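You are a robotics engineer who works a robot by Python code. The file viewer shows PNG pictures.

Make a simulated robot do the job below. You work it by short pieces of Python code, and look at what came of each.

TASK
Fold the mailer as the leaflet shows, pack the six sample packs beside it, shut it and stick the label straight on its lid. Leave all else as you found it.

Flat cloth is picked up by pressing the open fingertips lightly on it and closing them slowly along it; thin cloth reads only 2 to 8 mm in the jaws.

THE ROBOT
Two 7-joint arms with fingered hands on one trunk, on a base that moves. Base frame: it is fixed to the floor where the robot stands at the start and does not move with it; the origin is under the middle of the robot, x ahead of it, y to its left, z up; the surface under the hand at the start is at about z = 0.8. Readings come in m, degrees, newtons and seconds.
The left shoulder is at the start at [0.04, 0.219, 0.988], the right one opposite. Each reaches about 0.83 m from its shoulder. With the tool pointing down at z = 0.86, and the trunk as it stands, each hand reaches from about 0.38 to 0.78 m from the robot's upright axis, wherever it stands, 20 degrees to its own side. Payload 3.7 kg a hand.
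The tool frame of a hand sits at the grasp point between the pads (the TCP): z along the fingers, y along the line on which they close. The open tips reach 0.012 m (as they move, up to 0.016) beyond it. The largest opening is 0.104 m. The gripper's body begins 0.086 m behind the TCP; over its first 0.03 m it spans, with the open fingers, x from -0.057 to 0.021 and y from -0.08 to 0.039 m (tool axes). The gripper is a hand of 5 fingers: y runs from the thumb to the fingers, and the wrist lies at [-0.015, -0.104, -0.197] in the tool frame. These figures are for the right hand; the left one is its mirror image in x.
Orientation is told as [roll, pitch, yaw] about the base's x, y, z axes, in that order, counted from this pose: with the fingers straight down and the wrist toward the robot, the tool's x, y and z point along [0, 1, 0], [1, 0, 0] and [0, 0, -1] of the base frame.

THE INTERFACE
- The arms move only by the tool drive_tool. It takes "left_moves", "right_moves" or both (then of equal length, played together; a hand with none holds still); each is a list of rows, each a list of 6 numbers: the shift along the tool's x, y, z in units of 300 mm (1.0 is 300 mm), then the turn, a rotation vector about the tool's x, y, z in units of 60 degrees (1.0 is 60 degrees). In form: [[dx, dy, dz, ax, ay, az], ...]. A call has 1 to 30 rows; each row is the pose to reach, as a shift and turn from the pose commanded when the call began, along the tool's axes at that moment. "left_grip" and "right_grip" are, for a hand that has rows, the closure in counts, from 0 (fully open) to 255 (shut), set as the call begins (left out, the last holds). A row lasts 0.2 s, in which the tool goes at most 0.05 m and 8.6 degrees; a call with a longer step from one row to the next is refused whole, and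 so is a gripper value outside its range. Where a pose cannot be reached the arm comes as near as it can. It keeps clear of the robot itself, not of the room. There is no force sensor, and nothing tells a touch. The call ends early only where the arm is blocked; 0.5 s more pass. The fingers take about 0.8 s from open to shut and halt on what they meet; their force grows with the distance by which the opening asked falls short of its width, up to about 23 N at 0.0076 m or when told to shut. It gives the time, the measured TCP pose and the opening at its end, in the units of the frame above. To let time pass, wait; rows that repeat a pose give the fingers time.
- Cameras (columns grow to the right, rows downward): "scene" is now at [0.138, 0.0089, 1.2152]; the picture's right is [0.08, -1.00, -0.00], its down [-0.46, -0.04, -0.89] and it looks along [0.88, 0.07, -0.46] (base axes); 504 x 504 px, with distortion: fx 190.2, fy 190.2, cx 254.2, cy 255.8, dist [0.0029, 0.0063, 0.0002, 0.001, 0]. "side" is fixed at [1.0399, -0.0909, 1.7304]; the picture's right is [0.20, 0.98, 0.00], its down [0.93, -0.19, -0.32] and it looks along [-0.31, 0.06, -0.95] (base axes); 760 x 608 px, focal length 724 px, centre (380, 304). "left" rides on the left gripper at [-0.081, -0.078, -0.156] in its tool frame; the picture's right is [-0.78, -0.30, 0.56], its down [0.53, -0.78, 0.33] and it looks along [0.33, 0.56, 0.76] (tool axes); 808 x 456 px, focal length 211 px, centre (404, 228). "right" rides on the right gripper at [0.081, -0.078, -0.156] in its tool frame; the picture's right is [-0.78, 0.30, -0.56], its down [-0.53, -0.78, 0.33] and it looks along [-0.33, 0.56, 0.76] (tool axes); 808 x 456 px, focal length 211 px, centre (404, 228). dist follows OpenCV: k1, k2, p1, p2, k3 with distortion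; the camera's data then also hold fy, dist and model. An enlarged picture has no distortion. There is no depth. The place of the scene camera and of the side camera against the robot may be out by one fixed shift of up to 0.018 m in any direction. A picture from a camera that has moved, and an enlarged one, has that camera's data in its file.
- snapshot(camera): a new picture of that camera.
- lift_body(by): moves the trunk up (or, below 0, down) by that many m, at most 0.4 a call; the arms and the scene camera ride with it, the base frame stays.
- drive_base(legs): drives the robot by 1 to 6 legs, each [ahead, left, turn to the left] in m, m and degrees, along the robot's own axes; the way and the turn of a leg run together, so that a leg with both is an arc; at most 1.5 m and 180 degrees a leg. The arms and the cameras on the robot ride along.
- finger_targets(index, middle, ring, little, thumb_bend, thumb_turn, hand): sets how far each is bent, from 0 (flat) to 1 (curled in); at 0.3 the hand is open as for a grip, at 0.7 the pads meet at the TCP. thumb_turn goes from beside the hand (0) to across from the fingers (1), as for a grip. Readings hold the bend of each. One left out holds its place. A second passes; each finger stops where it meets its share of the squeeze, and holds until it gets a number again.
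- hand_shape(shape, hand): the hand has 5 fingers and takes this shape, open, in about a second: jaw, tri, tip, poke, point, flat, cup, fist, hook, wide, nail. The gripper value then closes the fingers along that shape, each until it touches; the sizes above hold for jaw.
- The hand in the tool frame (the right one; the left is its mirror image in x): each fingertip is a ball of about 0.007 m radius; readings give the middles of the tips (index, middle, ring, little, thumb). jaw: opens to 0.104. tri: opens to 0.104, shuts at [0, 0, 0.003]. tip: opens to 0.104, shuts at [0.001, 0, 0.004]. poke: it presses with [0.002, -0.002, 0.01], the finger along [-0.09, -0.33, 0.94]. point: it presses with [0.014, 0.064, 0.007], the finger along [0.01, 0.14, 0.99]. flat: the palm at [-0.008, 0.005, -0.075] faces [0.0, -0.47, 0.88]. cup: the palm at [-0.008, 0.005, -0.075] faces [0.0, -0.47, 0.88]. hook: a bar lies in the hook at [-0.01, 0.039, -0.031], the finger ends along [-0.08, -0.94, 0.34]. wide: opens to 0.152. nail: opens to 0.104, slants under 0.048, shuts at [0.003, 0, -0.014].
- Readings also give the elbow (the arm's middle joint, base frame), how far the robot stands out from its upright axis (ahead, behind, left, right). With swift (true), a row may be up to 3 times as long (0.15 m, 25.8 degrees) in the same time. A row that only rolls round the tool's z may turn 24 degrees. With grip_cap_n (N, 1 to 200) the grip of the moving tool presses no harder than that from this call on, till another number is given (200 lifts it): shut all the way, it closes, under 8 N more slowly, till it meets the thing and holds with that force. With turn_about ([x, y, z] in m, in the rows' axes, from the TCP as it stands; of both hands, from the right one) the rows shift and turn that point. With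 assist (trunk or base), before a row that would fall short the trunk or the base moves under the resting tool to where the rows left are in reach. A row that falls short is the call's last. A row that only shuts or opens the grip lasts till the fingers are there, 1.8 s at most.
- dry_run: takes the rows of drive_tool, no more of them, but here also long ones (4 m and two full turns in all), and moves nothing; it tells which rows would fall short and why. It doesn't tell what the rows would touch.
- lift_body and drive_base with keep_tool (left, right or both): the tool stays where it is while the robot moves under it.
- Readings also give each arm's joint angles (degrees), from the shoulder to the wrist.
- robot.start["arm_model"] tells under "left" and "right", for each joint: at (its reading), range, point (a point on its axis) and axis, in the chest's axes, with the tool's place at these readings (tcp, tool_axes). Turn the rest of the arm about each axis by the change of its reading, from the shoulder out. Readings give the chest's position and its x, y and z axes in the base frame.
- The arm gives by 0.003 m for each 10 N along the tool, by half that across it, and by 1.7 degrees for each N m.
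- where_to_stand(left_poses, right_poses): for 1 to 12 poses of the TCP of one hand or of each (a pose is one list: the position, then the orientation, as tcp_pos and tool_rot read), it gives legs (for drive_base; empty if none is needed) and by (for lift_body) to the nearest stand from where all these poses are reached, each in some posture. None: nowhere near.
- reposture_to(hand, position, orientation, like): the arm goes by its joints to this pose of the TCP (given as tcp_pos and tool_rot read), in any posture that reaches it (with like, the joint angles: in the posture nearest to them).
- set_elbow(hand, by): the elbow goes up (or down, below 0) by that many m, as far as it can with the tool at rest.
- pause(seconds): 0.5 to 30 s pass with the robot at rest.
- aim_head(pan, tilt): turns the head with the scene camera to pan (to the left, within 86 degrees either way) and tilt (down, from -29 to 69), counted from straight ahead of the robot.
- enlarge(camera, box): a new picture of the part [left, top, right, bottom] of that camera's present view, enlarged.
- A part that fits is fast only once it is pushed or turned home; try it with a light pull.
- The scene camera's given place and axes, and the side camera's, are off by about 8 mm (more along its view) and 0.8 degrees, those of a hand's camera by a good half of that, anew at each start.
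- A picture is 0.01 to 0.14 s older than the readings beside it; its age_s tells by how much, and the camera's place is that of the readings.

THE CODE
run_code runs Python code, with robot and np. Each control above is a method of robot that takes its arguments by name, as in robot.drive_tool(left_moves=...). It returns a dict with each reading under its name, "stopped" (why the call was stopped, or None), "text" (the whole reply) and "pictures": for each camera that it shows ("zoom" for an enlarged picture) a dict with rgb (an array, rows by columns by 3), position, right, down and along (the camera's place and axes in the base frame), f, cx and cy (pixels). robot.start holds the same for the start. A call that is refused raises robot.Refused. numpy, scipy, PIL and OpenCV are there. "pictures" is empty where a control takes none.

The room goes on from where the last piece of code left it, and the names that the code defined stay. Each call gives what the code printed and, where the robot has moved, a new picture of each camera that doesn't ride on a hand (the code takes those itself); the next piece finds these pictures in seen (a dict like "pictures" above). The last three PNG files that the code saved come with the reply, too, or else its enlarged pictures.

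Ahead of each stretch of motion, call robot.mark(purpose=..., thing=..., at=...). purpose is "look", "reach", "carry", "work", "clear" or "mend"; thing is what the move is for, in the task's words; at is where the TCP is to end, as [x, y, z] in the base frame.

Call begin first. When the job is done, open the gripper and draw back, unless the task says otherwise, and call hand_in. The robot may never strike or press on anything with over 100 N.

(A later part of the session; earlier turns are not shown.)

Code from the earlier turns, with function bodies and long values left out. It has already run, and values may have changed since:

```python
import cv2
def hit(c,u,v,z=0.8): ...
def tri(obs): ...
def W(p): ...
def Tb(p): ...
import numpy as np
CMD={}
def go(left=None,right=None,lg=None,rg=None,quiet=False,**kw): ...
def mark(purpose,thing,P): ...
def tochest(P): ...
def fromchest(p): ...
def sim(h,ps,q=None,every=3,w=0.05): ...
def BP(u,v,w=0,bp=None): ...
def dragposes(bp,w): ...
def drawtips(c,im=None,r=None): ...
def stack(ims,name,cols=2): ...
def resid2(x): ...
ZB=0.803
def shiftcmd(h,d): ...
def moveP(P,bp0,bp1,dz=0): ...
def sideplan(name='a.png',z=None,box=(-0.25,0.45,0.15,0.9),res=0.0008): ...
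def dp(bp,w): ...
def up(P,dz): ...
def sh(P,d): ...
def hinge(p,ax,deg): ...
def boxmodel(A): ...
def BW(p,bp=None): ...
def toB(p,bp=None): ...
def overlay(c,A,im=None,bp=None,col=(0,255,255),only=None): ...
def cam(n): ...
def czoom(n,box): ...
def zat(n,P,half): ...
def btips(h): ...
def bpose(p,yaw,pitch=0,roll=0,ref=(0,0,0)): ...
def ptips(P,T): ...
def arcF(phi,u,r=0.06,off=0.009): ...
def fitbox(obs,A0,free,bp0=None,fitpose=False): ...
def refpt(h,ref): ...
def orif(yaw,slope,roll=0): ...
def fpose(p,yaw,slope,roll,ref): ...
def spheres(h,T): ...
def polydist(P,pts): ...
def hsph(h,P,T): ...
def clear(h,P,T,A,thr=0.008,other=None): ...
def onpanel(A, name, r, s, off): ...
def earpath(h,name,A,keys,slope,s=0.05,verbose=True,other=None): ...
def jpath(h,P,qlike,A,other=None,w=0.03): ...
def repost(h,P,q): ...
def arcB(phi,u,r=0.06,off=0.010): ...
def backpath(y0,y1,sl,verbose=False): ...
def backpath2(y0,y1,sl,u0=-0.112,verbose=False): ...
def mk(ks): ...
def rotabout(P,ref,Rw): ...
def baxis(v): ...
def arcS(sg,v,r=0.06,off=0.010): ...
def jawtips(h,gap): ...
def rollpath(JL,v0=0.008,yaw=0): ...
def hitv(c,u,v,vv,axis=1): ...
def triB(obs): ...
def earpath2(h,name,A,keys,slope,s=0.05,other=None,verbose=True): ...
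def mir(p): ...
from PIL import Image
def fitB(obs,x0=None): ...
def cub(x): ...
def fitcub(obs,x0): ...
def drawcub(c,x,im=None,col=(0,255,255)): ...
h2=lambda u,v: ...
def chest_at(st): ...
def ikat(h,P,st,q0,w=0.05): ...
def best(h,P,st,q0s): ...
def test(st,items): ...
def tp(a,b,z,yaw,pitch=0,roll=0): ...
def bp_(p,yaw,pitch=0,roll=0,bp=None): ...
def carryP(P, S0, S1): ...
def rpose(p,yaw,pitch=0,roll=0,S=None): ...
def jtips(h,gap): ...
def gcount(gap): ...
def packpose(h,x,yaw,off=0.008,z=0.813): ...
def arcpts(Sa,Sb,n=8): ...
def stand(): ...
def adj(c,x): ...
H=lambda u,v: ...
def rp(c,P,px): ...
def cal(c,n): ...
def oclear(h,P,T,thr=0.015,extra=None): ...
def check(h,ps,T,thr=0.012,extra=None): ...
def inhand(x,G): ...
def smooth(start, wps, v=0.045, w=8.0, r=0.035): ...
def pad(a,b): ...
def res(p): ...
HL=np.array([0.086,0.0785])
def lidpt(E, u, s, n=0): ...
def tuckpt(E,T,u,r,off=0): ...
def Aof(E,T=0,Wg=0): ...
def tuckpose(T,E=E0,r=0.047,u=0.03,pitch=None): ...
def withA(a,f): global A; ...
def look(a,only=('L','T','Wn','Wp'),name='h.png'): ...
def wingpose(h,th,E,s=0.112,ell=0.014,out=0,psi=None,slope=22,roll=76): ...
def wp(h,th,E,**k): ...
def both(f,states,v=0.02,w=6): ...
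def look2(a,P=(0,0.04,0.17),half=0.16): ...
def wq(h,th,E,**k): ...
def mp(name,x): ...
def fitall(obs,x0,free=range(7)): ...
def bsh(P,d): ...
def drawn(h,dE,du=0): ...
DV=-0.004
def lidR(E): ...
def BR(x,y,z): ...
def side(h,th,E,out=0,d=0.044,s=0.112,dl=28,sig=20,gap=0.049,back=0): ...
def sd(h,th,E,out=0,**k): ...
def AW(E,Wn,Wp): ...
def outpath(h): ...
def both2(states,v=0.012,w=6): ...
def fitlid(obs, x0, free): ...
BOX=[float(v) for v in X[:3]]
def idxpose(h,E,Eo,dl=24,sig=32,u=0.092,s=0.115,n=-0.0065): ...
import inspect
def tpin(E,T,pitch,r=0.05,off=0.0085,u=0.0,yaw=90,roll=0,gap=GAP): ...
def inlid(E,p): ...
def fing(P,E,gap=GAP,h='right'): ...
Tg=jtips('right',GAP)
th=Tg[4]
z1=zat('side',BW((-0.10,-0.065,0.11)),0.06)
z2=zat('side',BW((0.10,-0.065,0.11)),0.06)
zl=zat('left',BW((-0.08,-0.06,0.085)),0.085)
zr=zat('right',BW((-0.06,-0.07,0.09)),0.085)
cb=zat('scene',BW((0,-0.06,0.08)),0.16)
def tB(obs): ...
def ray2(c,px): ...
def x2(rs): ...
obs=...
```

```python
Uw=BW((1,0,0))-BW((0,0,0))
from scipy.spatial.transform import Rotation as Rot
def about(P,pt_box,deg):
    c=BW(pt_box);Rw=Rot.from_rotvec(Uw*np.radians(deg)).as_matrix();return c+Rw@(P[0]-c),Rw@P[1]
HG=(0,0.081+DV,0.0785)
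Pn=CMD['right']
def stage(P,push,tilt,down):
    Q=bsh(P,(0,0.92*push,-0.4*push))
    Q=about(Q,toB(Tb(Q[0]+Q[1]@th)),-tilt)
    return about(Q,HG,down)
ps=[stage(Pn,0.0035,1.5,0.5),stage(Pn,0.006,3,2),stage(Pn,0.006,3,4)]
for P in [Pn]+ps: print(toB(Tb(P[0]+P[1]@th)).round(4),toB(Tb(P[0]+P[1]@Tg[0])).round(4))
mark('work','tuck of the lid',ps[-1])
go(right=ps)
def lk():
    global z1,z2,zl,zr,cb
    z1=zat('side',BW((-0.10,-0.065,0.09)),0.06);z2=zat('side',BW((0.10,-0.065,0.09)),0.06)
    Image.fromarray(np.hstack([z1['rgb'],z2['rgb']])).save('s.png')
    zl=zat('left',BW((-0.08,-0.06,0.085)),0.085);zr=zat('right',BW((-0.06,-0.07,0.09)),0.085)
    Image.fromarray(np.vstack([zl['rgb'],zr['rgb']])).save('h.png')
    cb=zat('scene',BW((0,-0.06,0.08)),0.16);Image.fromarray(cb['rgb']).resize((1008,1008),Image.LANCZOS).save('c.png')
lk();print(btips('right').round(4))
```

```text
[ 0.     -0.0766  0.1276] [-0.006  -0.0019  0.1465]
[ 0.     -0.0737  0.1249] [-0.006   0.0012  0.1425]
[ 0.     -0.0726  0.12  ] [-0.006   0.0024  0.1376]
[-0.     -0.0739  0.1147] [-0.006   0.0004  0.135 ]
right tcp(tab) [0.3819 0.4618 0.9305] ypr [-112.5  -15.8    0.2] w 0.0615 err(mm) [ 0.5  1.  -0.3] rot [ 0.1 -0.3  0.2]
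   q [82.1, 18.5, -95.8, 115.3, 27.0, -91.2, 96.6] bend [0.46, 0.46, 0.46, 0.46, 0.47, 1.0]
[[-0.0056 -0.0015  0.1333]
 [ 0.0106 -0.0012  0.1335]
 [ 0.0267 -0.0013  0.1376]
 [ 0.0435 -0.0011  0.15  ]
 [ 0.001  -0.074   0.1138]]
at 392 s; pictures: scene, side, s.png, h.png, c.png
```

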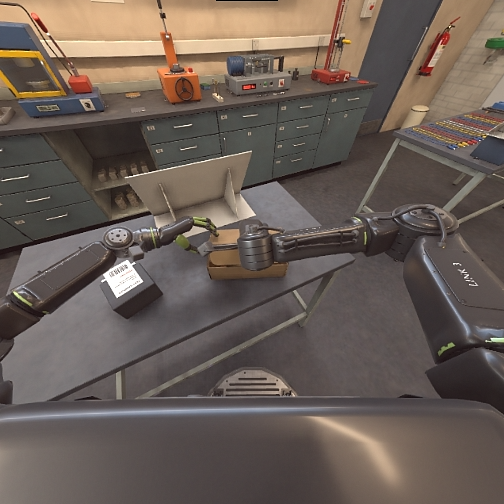

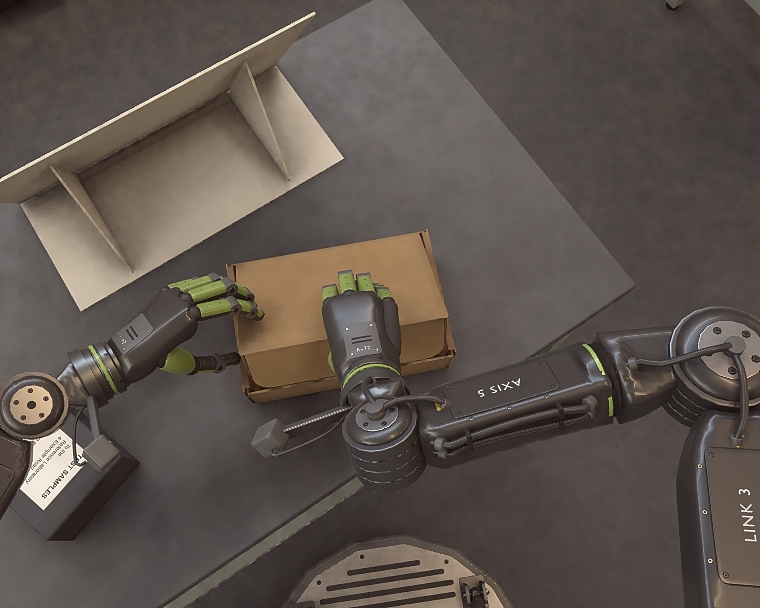

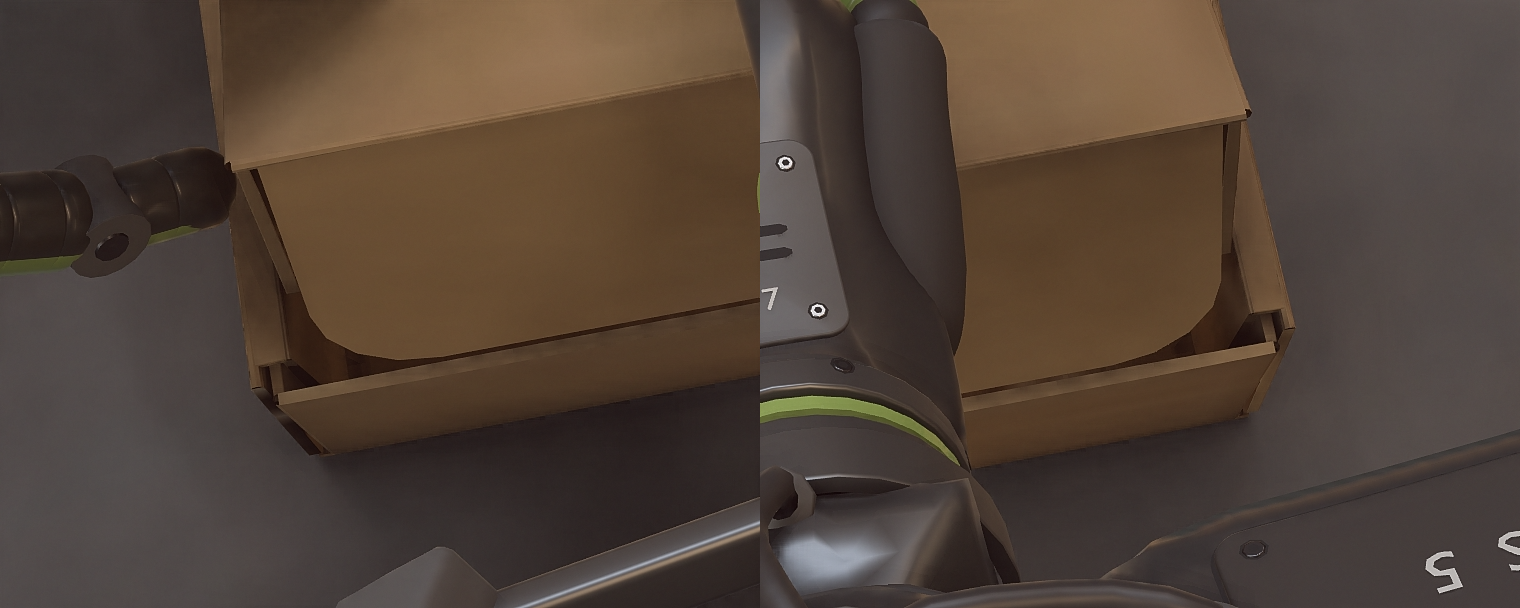

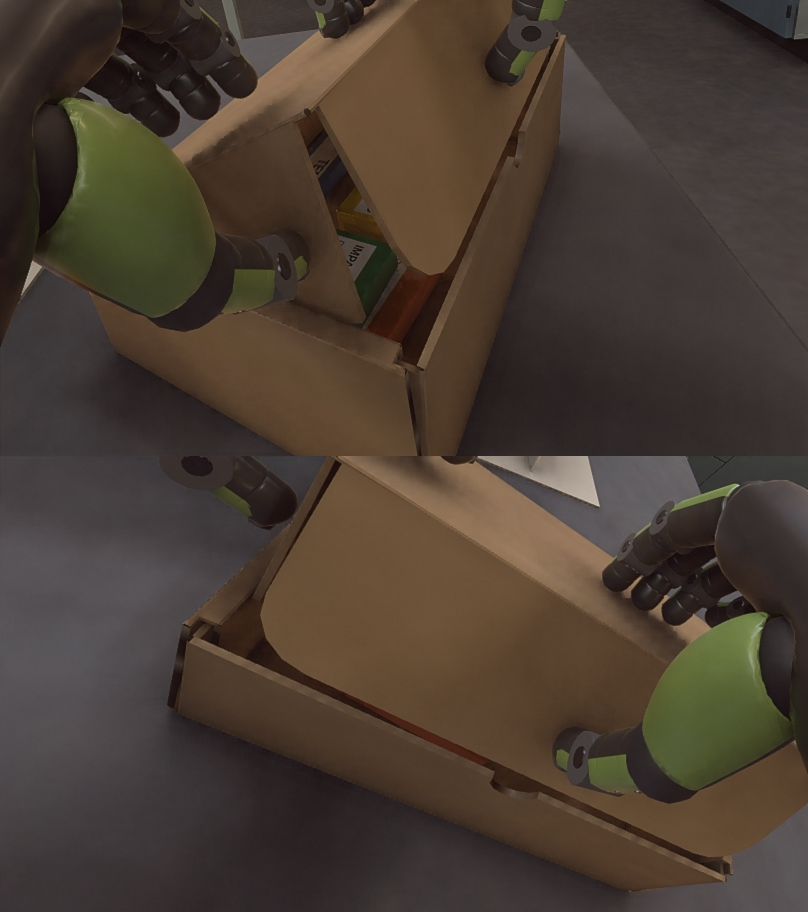

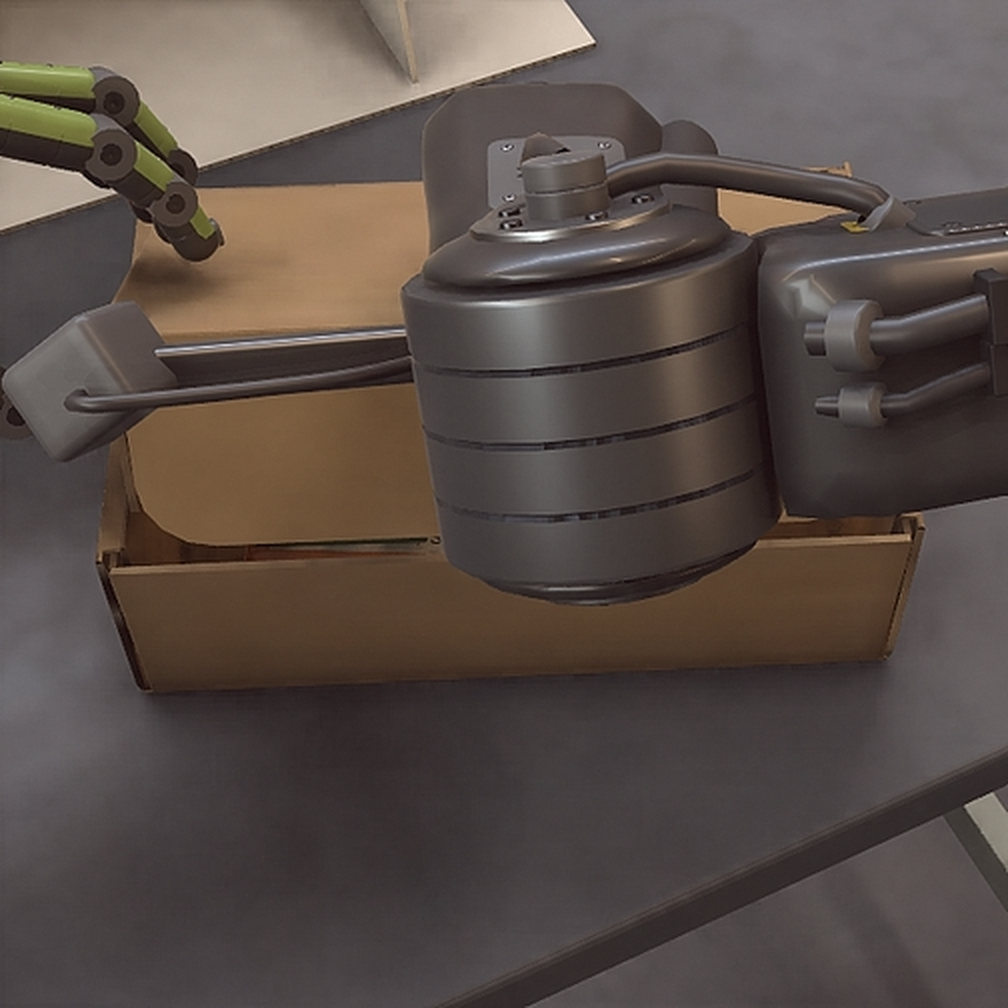

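```python
fl=toB(Tb(tri([(z1,281,405),(cb,55,287)])[0]));fr=toB(Tb(tri([(z2,514,353),(cb,454.5,270.5)])[0]));print(fl.round(4),fr.round(4))
obs=dict(F=dict(side=(z1,(500,364)),scene=(cb,(150,283))),T=dict(side=(z1,(500,347)),scene=(cb,(150,271.5))))
for k,o in obs.items():
    x,e=x2([ray2(*v) for v in o.values()]);print(k,x.round(4))
print('K',toB(Tb(tri([(z1,233,170),(zl,314,109)])[0])).round(4))
zb=zat('side',BW((0,0.03,0.08)),0.15);Image.fromarray(cv2.resize(zb['rgb'],None,fx=2,fy=2,interpolation=cv2.INTER_CUBIC)).save('s.png')
nm,c,r=spheres('left',jtips('left',0.048))
for n_,c_,r_ in zip(nm,c,r): print(n_,c_.round(3),round(r_,3))
```

```text
[-0.1245 -0.0778  0.075 ] [ 0.1261 -0.0759  0.0763]
F [-0.0775  0.0755]
T [-0.0766  0.0865]
K [-0.1158 -0.0523  0.1553]
idxT [-0.006  0.031  0.004] 0.007
idx [-0.007  0.035 -0.005] 0.008
idx [-0.007  0.039 -0.013] 0.008
idx [-0.008  0.044 -0.021] 0.008
idx [-0.008  0.048 -0.029] 0.009
idxP [-0.008  0.048 -0.029] 0.009
idxP [-0.009  0.041 -0.039] 0.01
idxP [-0.009  0.035 -0.05 ] 0.01
idxP [-0.01   0.028 -0.06 ] 0.011
midT [0.011 0.031 0.004] 0.007
mid [ 0.011  0.037 -0.004] 0.008
mid [ 0.01   0.043 -0.012] 0.008
mid [ 0.01   0.049 -0.02 ] 0.008
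mid [ 0.01   0.055 -0.027] 0.009
midP [ 0.01   0.055 -0.027] 0.009
midP [ 0.01   0.047 -0.038] 0.01
midP [ 0.009  0.039 -0.048] 0.01
midP [ 0.009  0.031 -0.059] 0.011
ringT [0.027 0.032 0.   ] 0.007
ring [ 0.027  0.037 -0.008] 0.008
ring [ 0.027  0.042 -0.016] 0.008
ring [ 0.027  0.047 -0.024] 0.008
ring [ 0.027  0.052 -0.032] 0.009
ringP [ 0.027  0.052 -0.032] 0.009
ringP [ 0.027  0.044 -0.042] 0.01
ringP [ 0.027  0.036 -0.051] 0.01
ringP [ 0.027  0.028 -0.061] 0.011
litT [ 0.042  0.032 -0.015] 0.007
lit [ 0.043  0.034 -0.022] 0.008
lit [ 0.043  0.036 -0.029] 0.008
lit [ 0.043  0.039 -0.036] 0.008
lit [ 0.043  0.041 -0.042] 0.009
litP [ 0.043  0.041 -0.042] 0.009
litP [ 0.043  0.035 -0.05 ] 0.01
litP [ 0.043  0.028 -0.057] 0.01
litP [ 0.043  0.022 -0.064] 0.011
palm [-0.002  0.014 -0.074] 0.018
palm [-0.    -0.002 -0.087] 0.019
palm [ 0.001 -0.018 -0.1  ] 0.021
palm [ 0.003 -0.034 -0.112] 0.023
palm [ 0.005 -0.05  -0.125] 0.024
palm [ 0.018  0.014 -0.074] 0.018
palm [ 0.018 -0.002 -0.087] 0.019
palm [ 0.017 -0.018 -0.1  ] 0.021
palm [ 0.017 -0.034 -0.112] 0.023
palm [ 0.017 -0.05  -0.125] 0.024
palm [ 0.038  0.014 -0.074] 0.018
palm [ 0.036 -0.002 -0.087] 0.019
palm [ 0.033 -0.018 -0.1  ] 0.021
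palm [ 0.031 -0.034 -0.112] 0.023
palm [ 0.029 -0.05  -0.125] 0.024
wrist [ 0.015 -0.06  -0.14 ] 0.033
wrist [ 0.015 -0.082 -0.168] 0.042
wrist [ 0.015 -0.104 -0.197] 0.05
thT [-0.    -0.032  0.003] 0.008
th [-0.    -0.033 -0.01 ] 0.009
th [-0.001 -0.034 -0.023] 0.01
th [-0.001 -0.035 -0.036] 0.01
th [-0.002 -0.036 -0.049] 0.011
thB [-0.002 -0.036 -0.049] 0.012
thB [-0.002 -0.037 -0.066] 0.014
thB [-0.002 -0.039 -0.083] 0.016
thB [-0.003 -0.04  -0.1  ] 0.018
cam [-0.086 -0.086 -0.168] 0.022
camarm [-0.08  -0.09  -0.175] 0.008
camarm [-0.053 -0.093 -0.18 ] 0.008
camarm [-0.027 -0.097 -0.185] 0.008
camarm [-0.   -0.1  -0.19] 0.008
at 392 s; pictures: s.png
```

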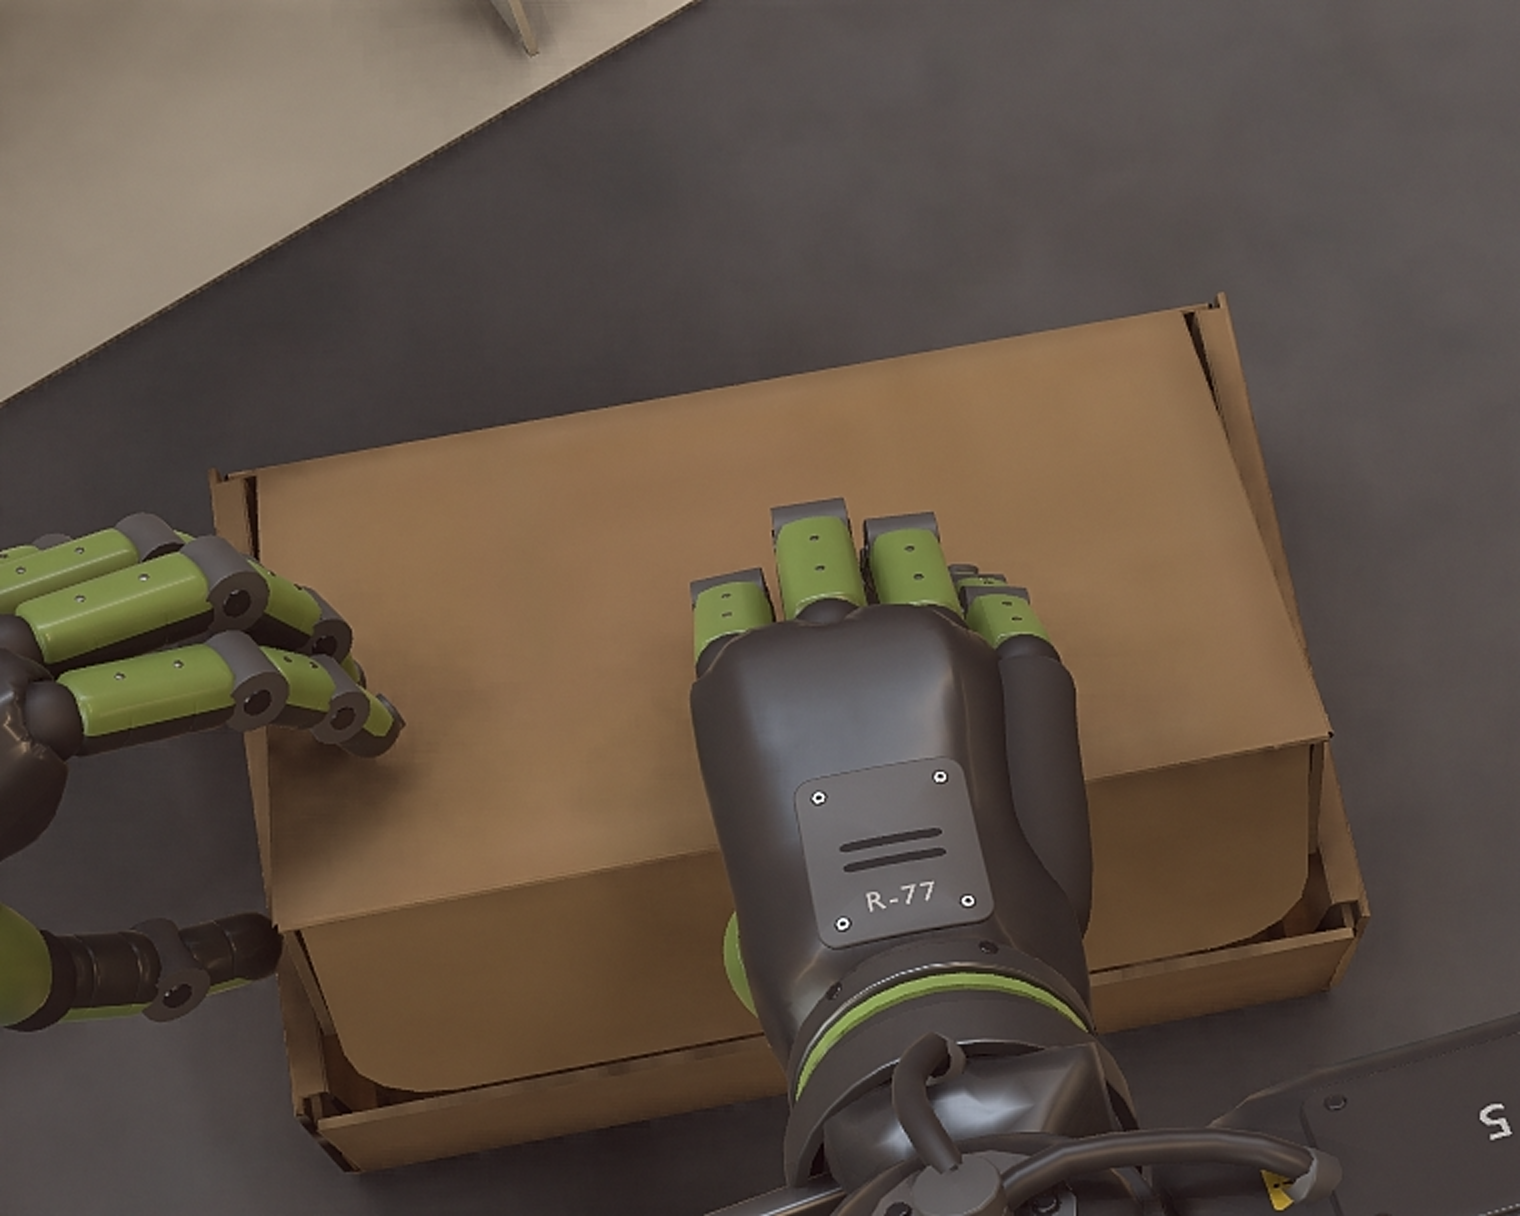

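```python
c_=BP(0.0002,0.0108,0);BOX[0],BOX[1]=c_[0],c_[1];BOX[2]+=0.4
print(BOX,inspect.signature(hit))
for px in[(260,470),(1185,311),(212,470),(1224,294),(320,1131),(1351,941)]:
    p=hit(zb,px[0]/2,px[1]/2,ZB+0.0775);print(px,toB(Tb(p)).round(4))
HL[0]=0.081
A30=Aof(29,100,92);A30['B']=90;A30['L']=180-29-90
TL=jtips('left',0.048);thl=TL[4]
L0=CMD['left']
def lb(u,v,w,yaw=40,pitch=-15,roll=0): return bpose((u,v+DV,w),yaw,pitch,roll,ref=thl)
Lb=lb(-0.062,0.0945,0.063)
wl=[lb(-0.142,-0.005,0.135,46,-25,-20),lb(-0.10,0.085,0.125,42,-17,-5),lb(-0.064,0.108,0.095),lb(-0.062,0.104,0.064),(*Lb,0.012)]
pl=smooth(L0,wl,r=0.03)
withA(A30,lambda:check('left',pl,TL,0.012))
for P in pl: print(toB(Tb(P[0]+P[1]@thl)).round(3),'cam',toB(Tb(P[0]+P[1]@np.array([-0.086,-0.086,-0.168]))).round(3))
def hh(PL_,TL_,PR_,TR_):
    n1,c1,r1=spheres('left',TL_);n2,c2,r2=spheres('right',TR_);a=PL_[0]+c1@PL_[1].T;b=PR_[0]+c2@PR_[1].T
    d=np.linalg.norm(a[:,None]-b[None],axis=2)-np.array(r1)[:,None]-np.array(r2)[None];i,j=np.unravel_index(d.argmin(),d.shape);return round(d.min(),3),n1[i],n2[j]
print([hh(P,TL,CMD['right'],Tg) for P in pl])
sim('left',pl,every=2)
```

```text
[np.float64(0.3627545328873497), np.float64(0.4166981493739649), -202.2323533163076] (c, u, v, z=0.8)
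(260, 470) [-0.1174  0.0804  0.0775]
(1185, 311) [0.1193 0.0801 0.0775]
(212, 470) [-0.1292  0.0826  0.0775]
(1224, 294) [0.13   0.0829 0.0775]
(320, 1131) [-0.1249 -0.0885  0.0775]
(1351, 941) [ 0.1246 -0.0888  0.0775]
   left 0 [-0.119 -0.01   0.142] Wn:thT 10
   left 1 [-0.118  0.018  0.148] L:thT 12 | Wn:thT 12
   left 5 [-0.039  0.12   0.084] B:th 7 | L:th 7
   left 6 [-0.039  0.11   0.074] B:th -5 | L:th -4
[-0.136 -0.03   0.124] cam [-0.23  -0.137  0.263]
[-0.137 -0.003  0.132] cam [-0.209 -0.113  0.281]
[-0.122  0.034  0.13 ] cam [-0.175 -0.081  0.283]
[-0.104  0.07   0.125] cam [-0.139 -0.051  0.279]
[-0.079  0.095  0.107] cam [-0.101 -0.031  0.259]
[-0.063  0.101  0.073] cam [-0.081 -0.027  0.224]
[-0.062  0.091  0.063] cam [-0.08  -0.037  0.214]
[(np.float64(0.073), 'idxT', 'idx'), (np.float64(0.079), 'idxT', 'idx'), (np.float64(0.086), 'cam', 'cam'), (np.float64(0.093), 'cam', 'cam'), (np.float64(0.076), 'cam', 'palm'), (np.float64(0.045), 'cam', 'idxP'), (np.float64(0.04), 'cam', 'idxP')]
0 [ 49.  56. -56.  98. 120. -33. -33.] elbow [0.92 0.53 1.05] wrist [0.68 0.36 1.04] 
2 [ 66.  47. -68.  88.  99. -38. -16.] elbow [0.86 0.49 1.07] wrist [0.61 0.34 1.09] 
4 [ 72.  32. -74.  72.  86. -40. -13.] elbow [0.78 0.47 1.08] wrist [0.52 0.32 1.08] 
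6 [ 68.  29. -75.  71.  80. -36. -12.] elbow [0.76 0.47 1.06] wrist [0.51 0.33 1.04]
at 392 s; pictures: none, as the robot has not moved
```

```python
Lb=lb(-0.064,0.0955,0.063)
wl=[lb(-0.143,-0.005,0.137,46,-25,-20),lb(-0.10,0.088,0.127,42,-17,-5),lb(-0.066,0.112,0.095),(*lb(-0.064,0.108,0.064),0.03),(*Lb,0.012)]
pl=smooth(L0,wl,r=0.03)
withA(A30,lambda:check('left',pl,TL,0.010))
mark('reach','back wall of the mailer, to steady it',Lb)
go(left=pl)
def lk2():
    global z1,z2,zb,zr,cb
    z1=zat('side',BW((-0.10,-0.07,0.08)),0.06);z2=zat('side',BW((0.10,-0.07,0.08)),0.06)
    Image.fromarray(np.hstack([z1['rgb'],z2['rgb']])).save('s.png')
    zb=zat('side',BW((-0.03,0.05,0.08)),0.13);zr=zat('right',BW((-0.06,-0.075,0.085)),0.085)
    Image.fromarray(np.vstack([np.pad(zb['rgb'],((0,0),(0,48),(0,0))),zr['rgb']])).save('h.png')
    cb=zat('scene',BW((0,-0.06,0.08)),0.16);Image.fromarray(cb['rgb']).resize((1008,1008),Image.LANCZOS).save('c.png')
lk2();print(btips('left').round(4),btips('right').round(4))
```

```text
left 6 [-0.041  0.122  0.077] B:th 7 | L:th 7
   left 7 [-0.041  0.111  0.074] B:th -4 | L:th -4
left tcp(tab) [0.3591 0.2967 0.8779] ypr [-162.2  -15.    -0.2] w 0.0469 err(mm) [ 0.5 -1.9  1.2] rot [ 0.2  0.1 -0. ]
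   q [70.1, 29.7, -78.7, 70.9, 83.2, -34.0, -12.4] bend [0.51, 0.51, 0.51, 0.52, 0.53, 1.0]
[[-0.0151  0.1276  0.0789]
 [-0.0259  0.1408  0.0795]
 [-0.0361  0.154   0.084 ]
 [-0.0461  0.1625  0.0948]
 [-0.0658  0.0937  0.0636]] [[-0.0047 -0.0136  0.1349]
 [ 0.0123 -0.0123  0.1355]
 [ 0.0279 -0.0182  0.1379]
 [ 0.0429 -0.0206  0.1492]
 [-0.0001 -0.087   0.1149]]
at 394 s; pictures: scene, side, s.png, h.png, c.png
```

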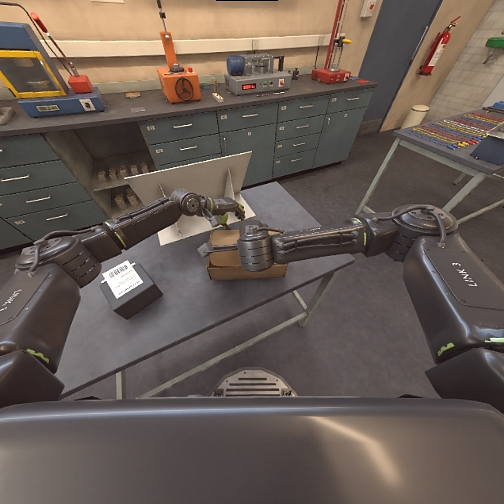

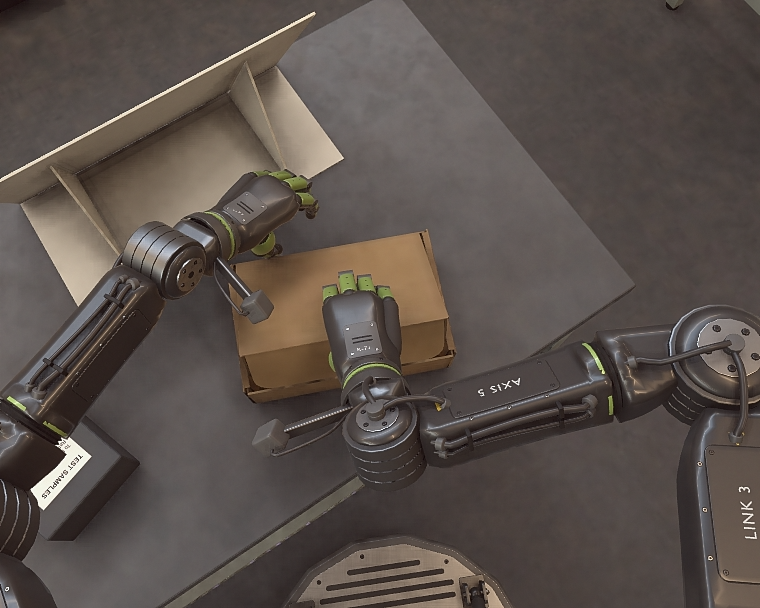

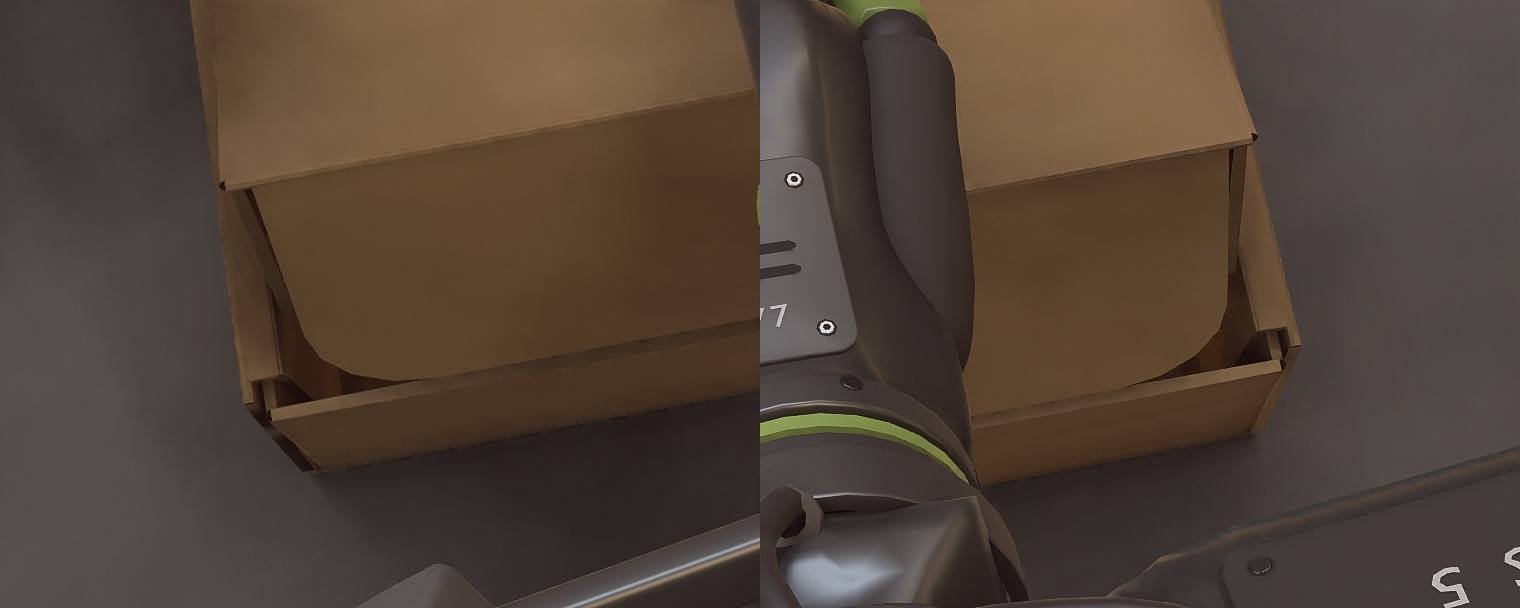

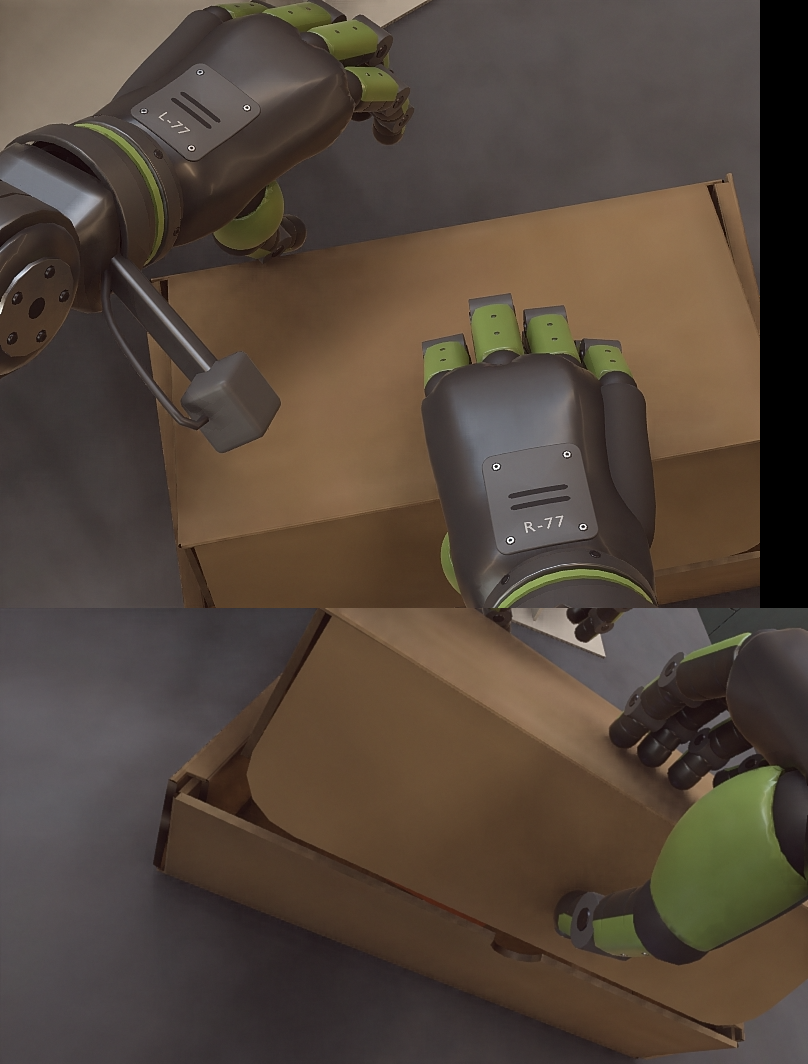

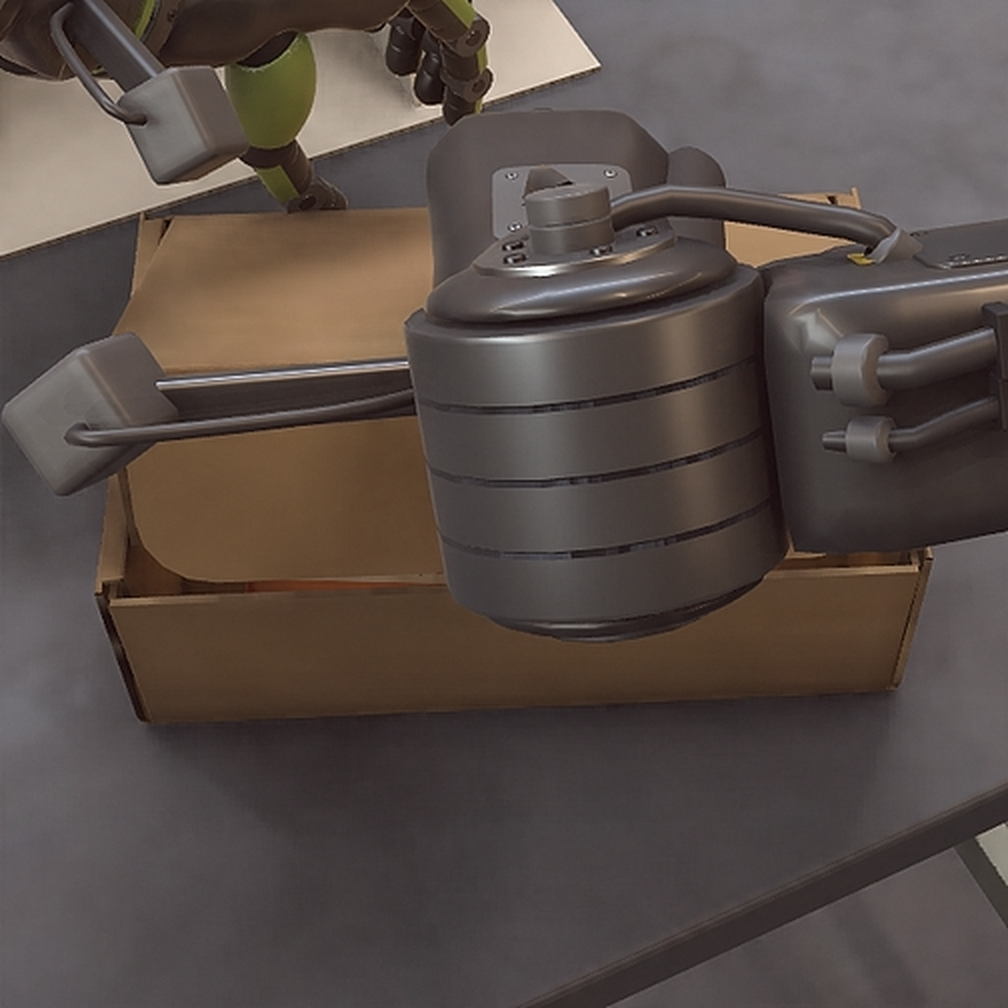

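```python
Pn=CMD['right']
def st2(P,dv,dw,tilt):
    Q=bsh(P,(0,dv,dw));return about(Q,toB(Tb(Q[0]+Q[1]@th)),-tilt)
ps=[st2(Pn,0.005,0.0003,1),st2(Pn,0.010,0.0005,2)]
mark('work','tuck of the lid',ps[-1])
go(right=ps)
lk2();print(btips('left').round(4),btips('right').round(4))
```

```text
right tcp(tab) [0.3777 0.4537 0.9297] ypr [-112.5  -13.7    0.2] w 0.0613 err(mm) [ 0.3  2.5 -0.3] rot [ 0.2 -0.3  0.2]
   q [82.1, 18.5, -94.9, 112.6, 29.4, -89.0, 94.4] bend [0.48, 0.48, 0.5, 0.5, 0.46, 0.99]
[[-0.0148  0.1276  0.0788]
 [-0.0255  0.1408  0.0794]
 [-0.0357  0.154   0.0839]
 [-0.0457  0.1625  0.0947]
 [-0.0653  0.0943  0.0634]] [[-0.0054 -0.0037  0.1314]
 [ 0.0115 -0.0038  0.1324]
 [ 0.0273 -0.0081  0.1346]
 [ 0.0424 -0.0095  0.1458]
 [ 0.0001 -0.0798  0.1137]]
at 395 s; pictures: scene, side, s.png, h.png, c.png
```

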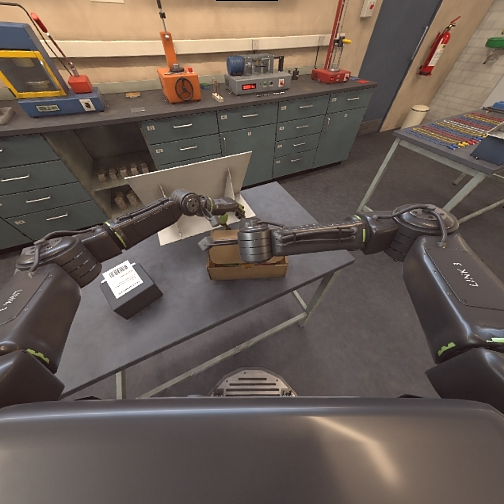

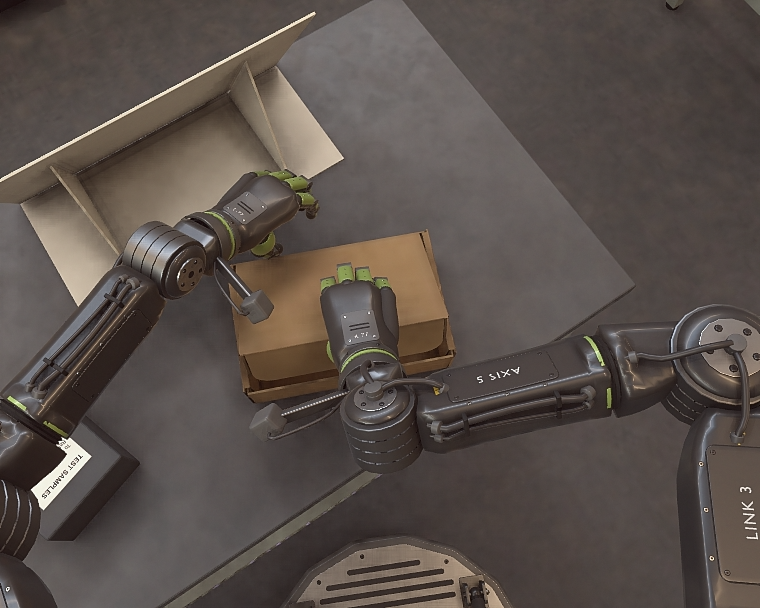

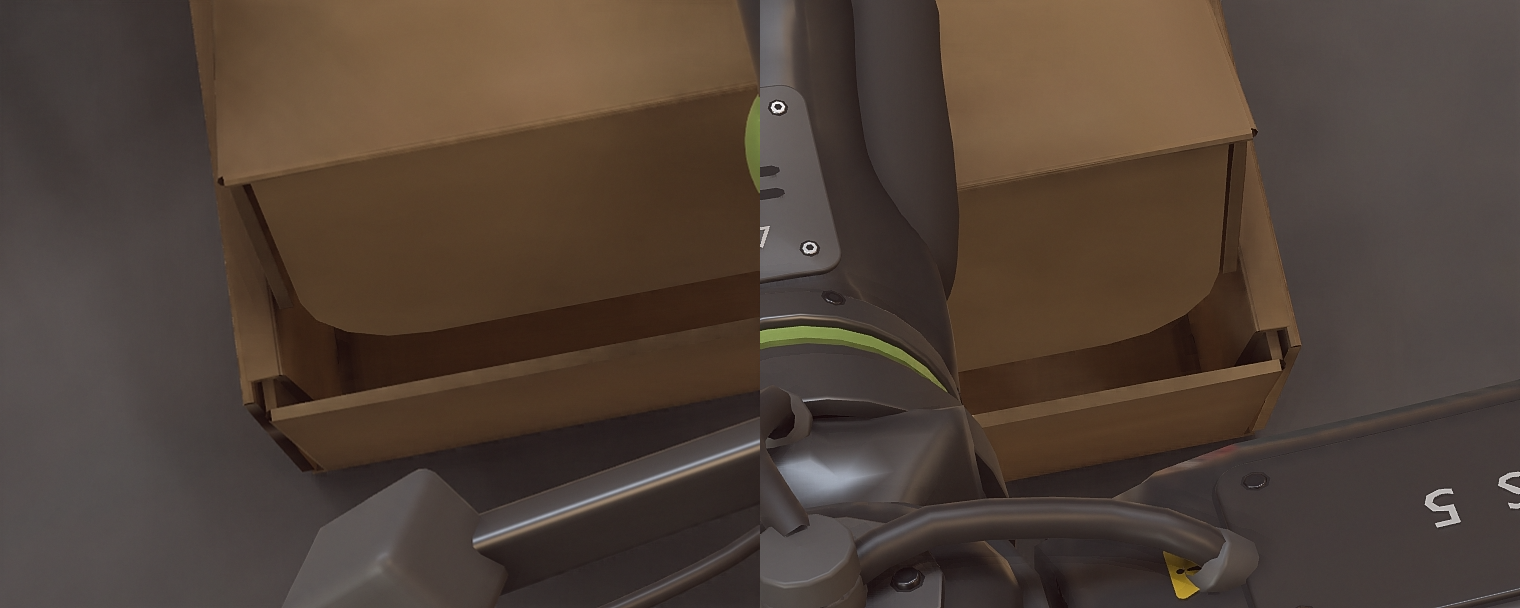

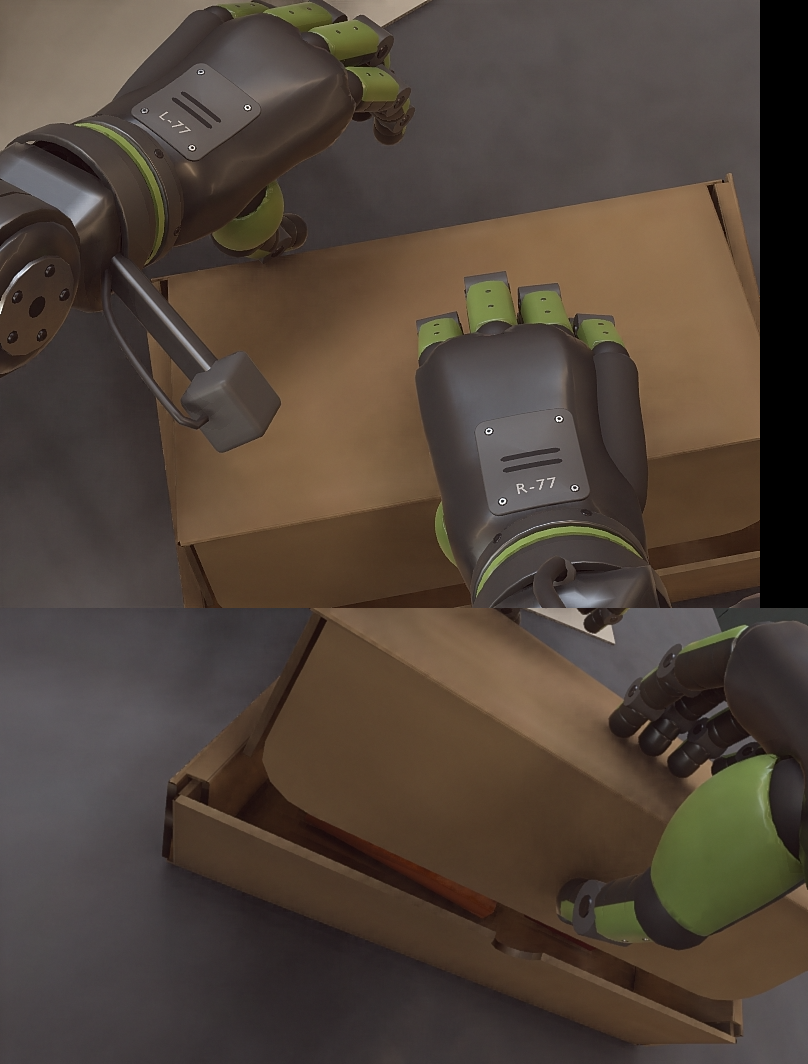

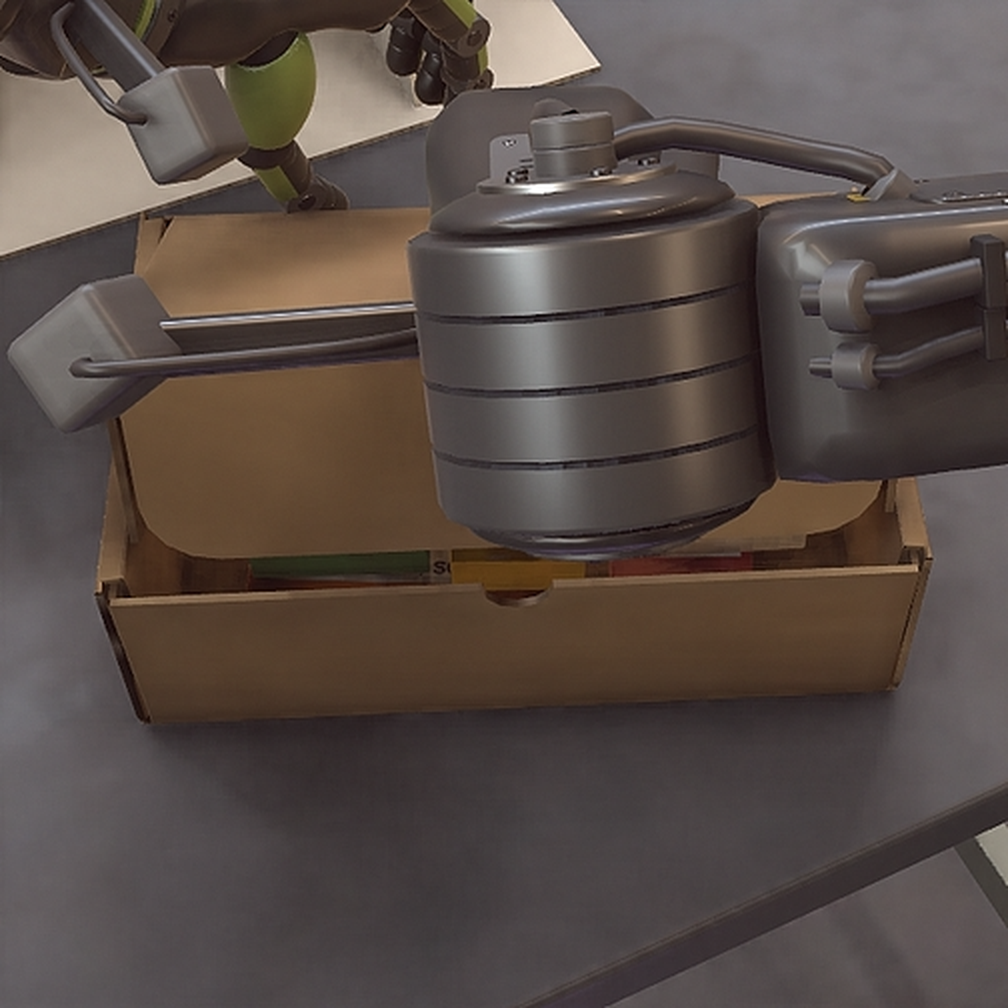

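```python
Pn=CMD['right'];HG=(0,0.081,0.0785)
fi=(Tg[0]+Tg[1])/2
ps=[about(Pn,HG,d) for d in(2.5,5,7.5)]
f=toB(Tb(ps[-1][0]+ps[-1][1]@fi));print(f,inlid(21.5,f))
def fpz(E,s,pitch,n=-0.006,u=0.003): return bpose(lidpt(E,u,s,n),89.6,pitch,0,ref=fi)
ps+=[fpz(19.5,0.106,-21),fpz(16.5,0.112,-18)]
for P in [Pn]+ps: print(toB(Tb(P[0]+P[1]@th)).round(4),toB(Tb(P[0]+P[1]@fi)).round(4),hh(CMD['left'],TL,P,Tg))
mark('work','lid of the mailer',ps[-1])
go(right=ps)
lk2();print(btips('left').round(4),btips('right').round(4))
```

```text
[ 0.0022 -0.0061  0.1216] [ 0.0022  0.0968 -0.0082]
[-0.0008 -0.0747  0.1152] [0.0022 0.0003 0.1326] (np.float64(0.041), 'cam', 'palm')
[-0.0008 -0.0762  0.1084] [ 0.0022 -0.002   0.129 ] (np.float64(0.042), 'cam', 'palm')
[-0.0008 -0.0773  0.1015] [ 0.0022 -0.0041  0.1254] (np.float64(0.045), 'cam', 'palm')
[-0.0008 -0.0782  0.0946] [ 0.0022 -0.0061  0.1216] (np.float64(0.047), 'cam', 'palm')
[-0.     -0.0892  0.0932] [ 0.003  -0.0169  0.1195] (np.float64(0.05), 'cam', 'idxP')
[-0.     -0.0983  0.0935] [ 0.003  -0.0247  0.1161] (np.float64(0.052), 'cam', 'idxP')
right tcp(tab) [0.3856 0.4739 0.9124] ypr [-112.9  -18.4    0.2] w 0.0627 err(mm) [-0.4 -0.2  1.6] rot [-0.4 -0.  -0.2]
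   q [79.2, 18.0, -99.3, 117.6, 20.2, -93.6, 100.4] bend [0.45, 0.44, 0.46, 0.46, 0.47, 1.0]
[[-0.0145  0.1281  0.0783]
 [-0.0252  0.1413  0.0789]
 [-0.0354  0.1545  0.0833]
 [-0.0454  0.1631  0.0941]
 [-0.0636  0.0909  0.0631]] [[-0.004  -0.0217  0.1184]
 [ 0.012  -0.021   0.1182]
 [ 0.0284 -0.0254  0.1214]
 [ 0.0445 -0.0265  0.1341]
 [ 0.0002 -0.094   0.0951]]
at 397 s; pictures: scene, side, s.png, h.png, c.png
```

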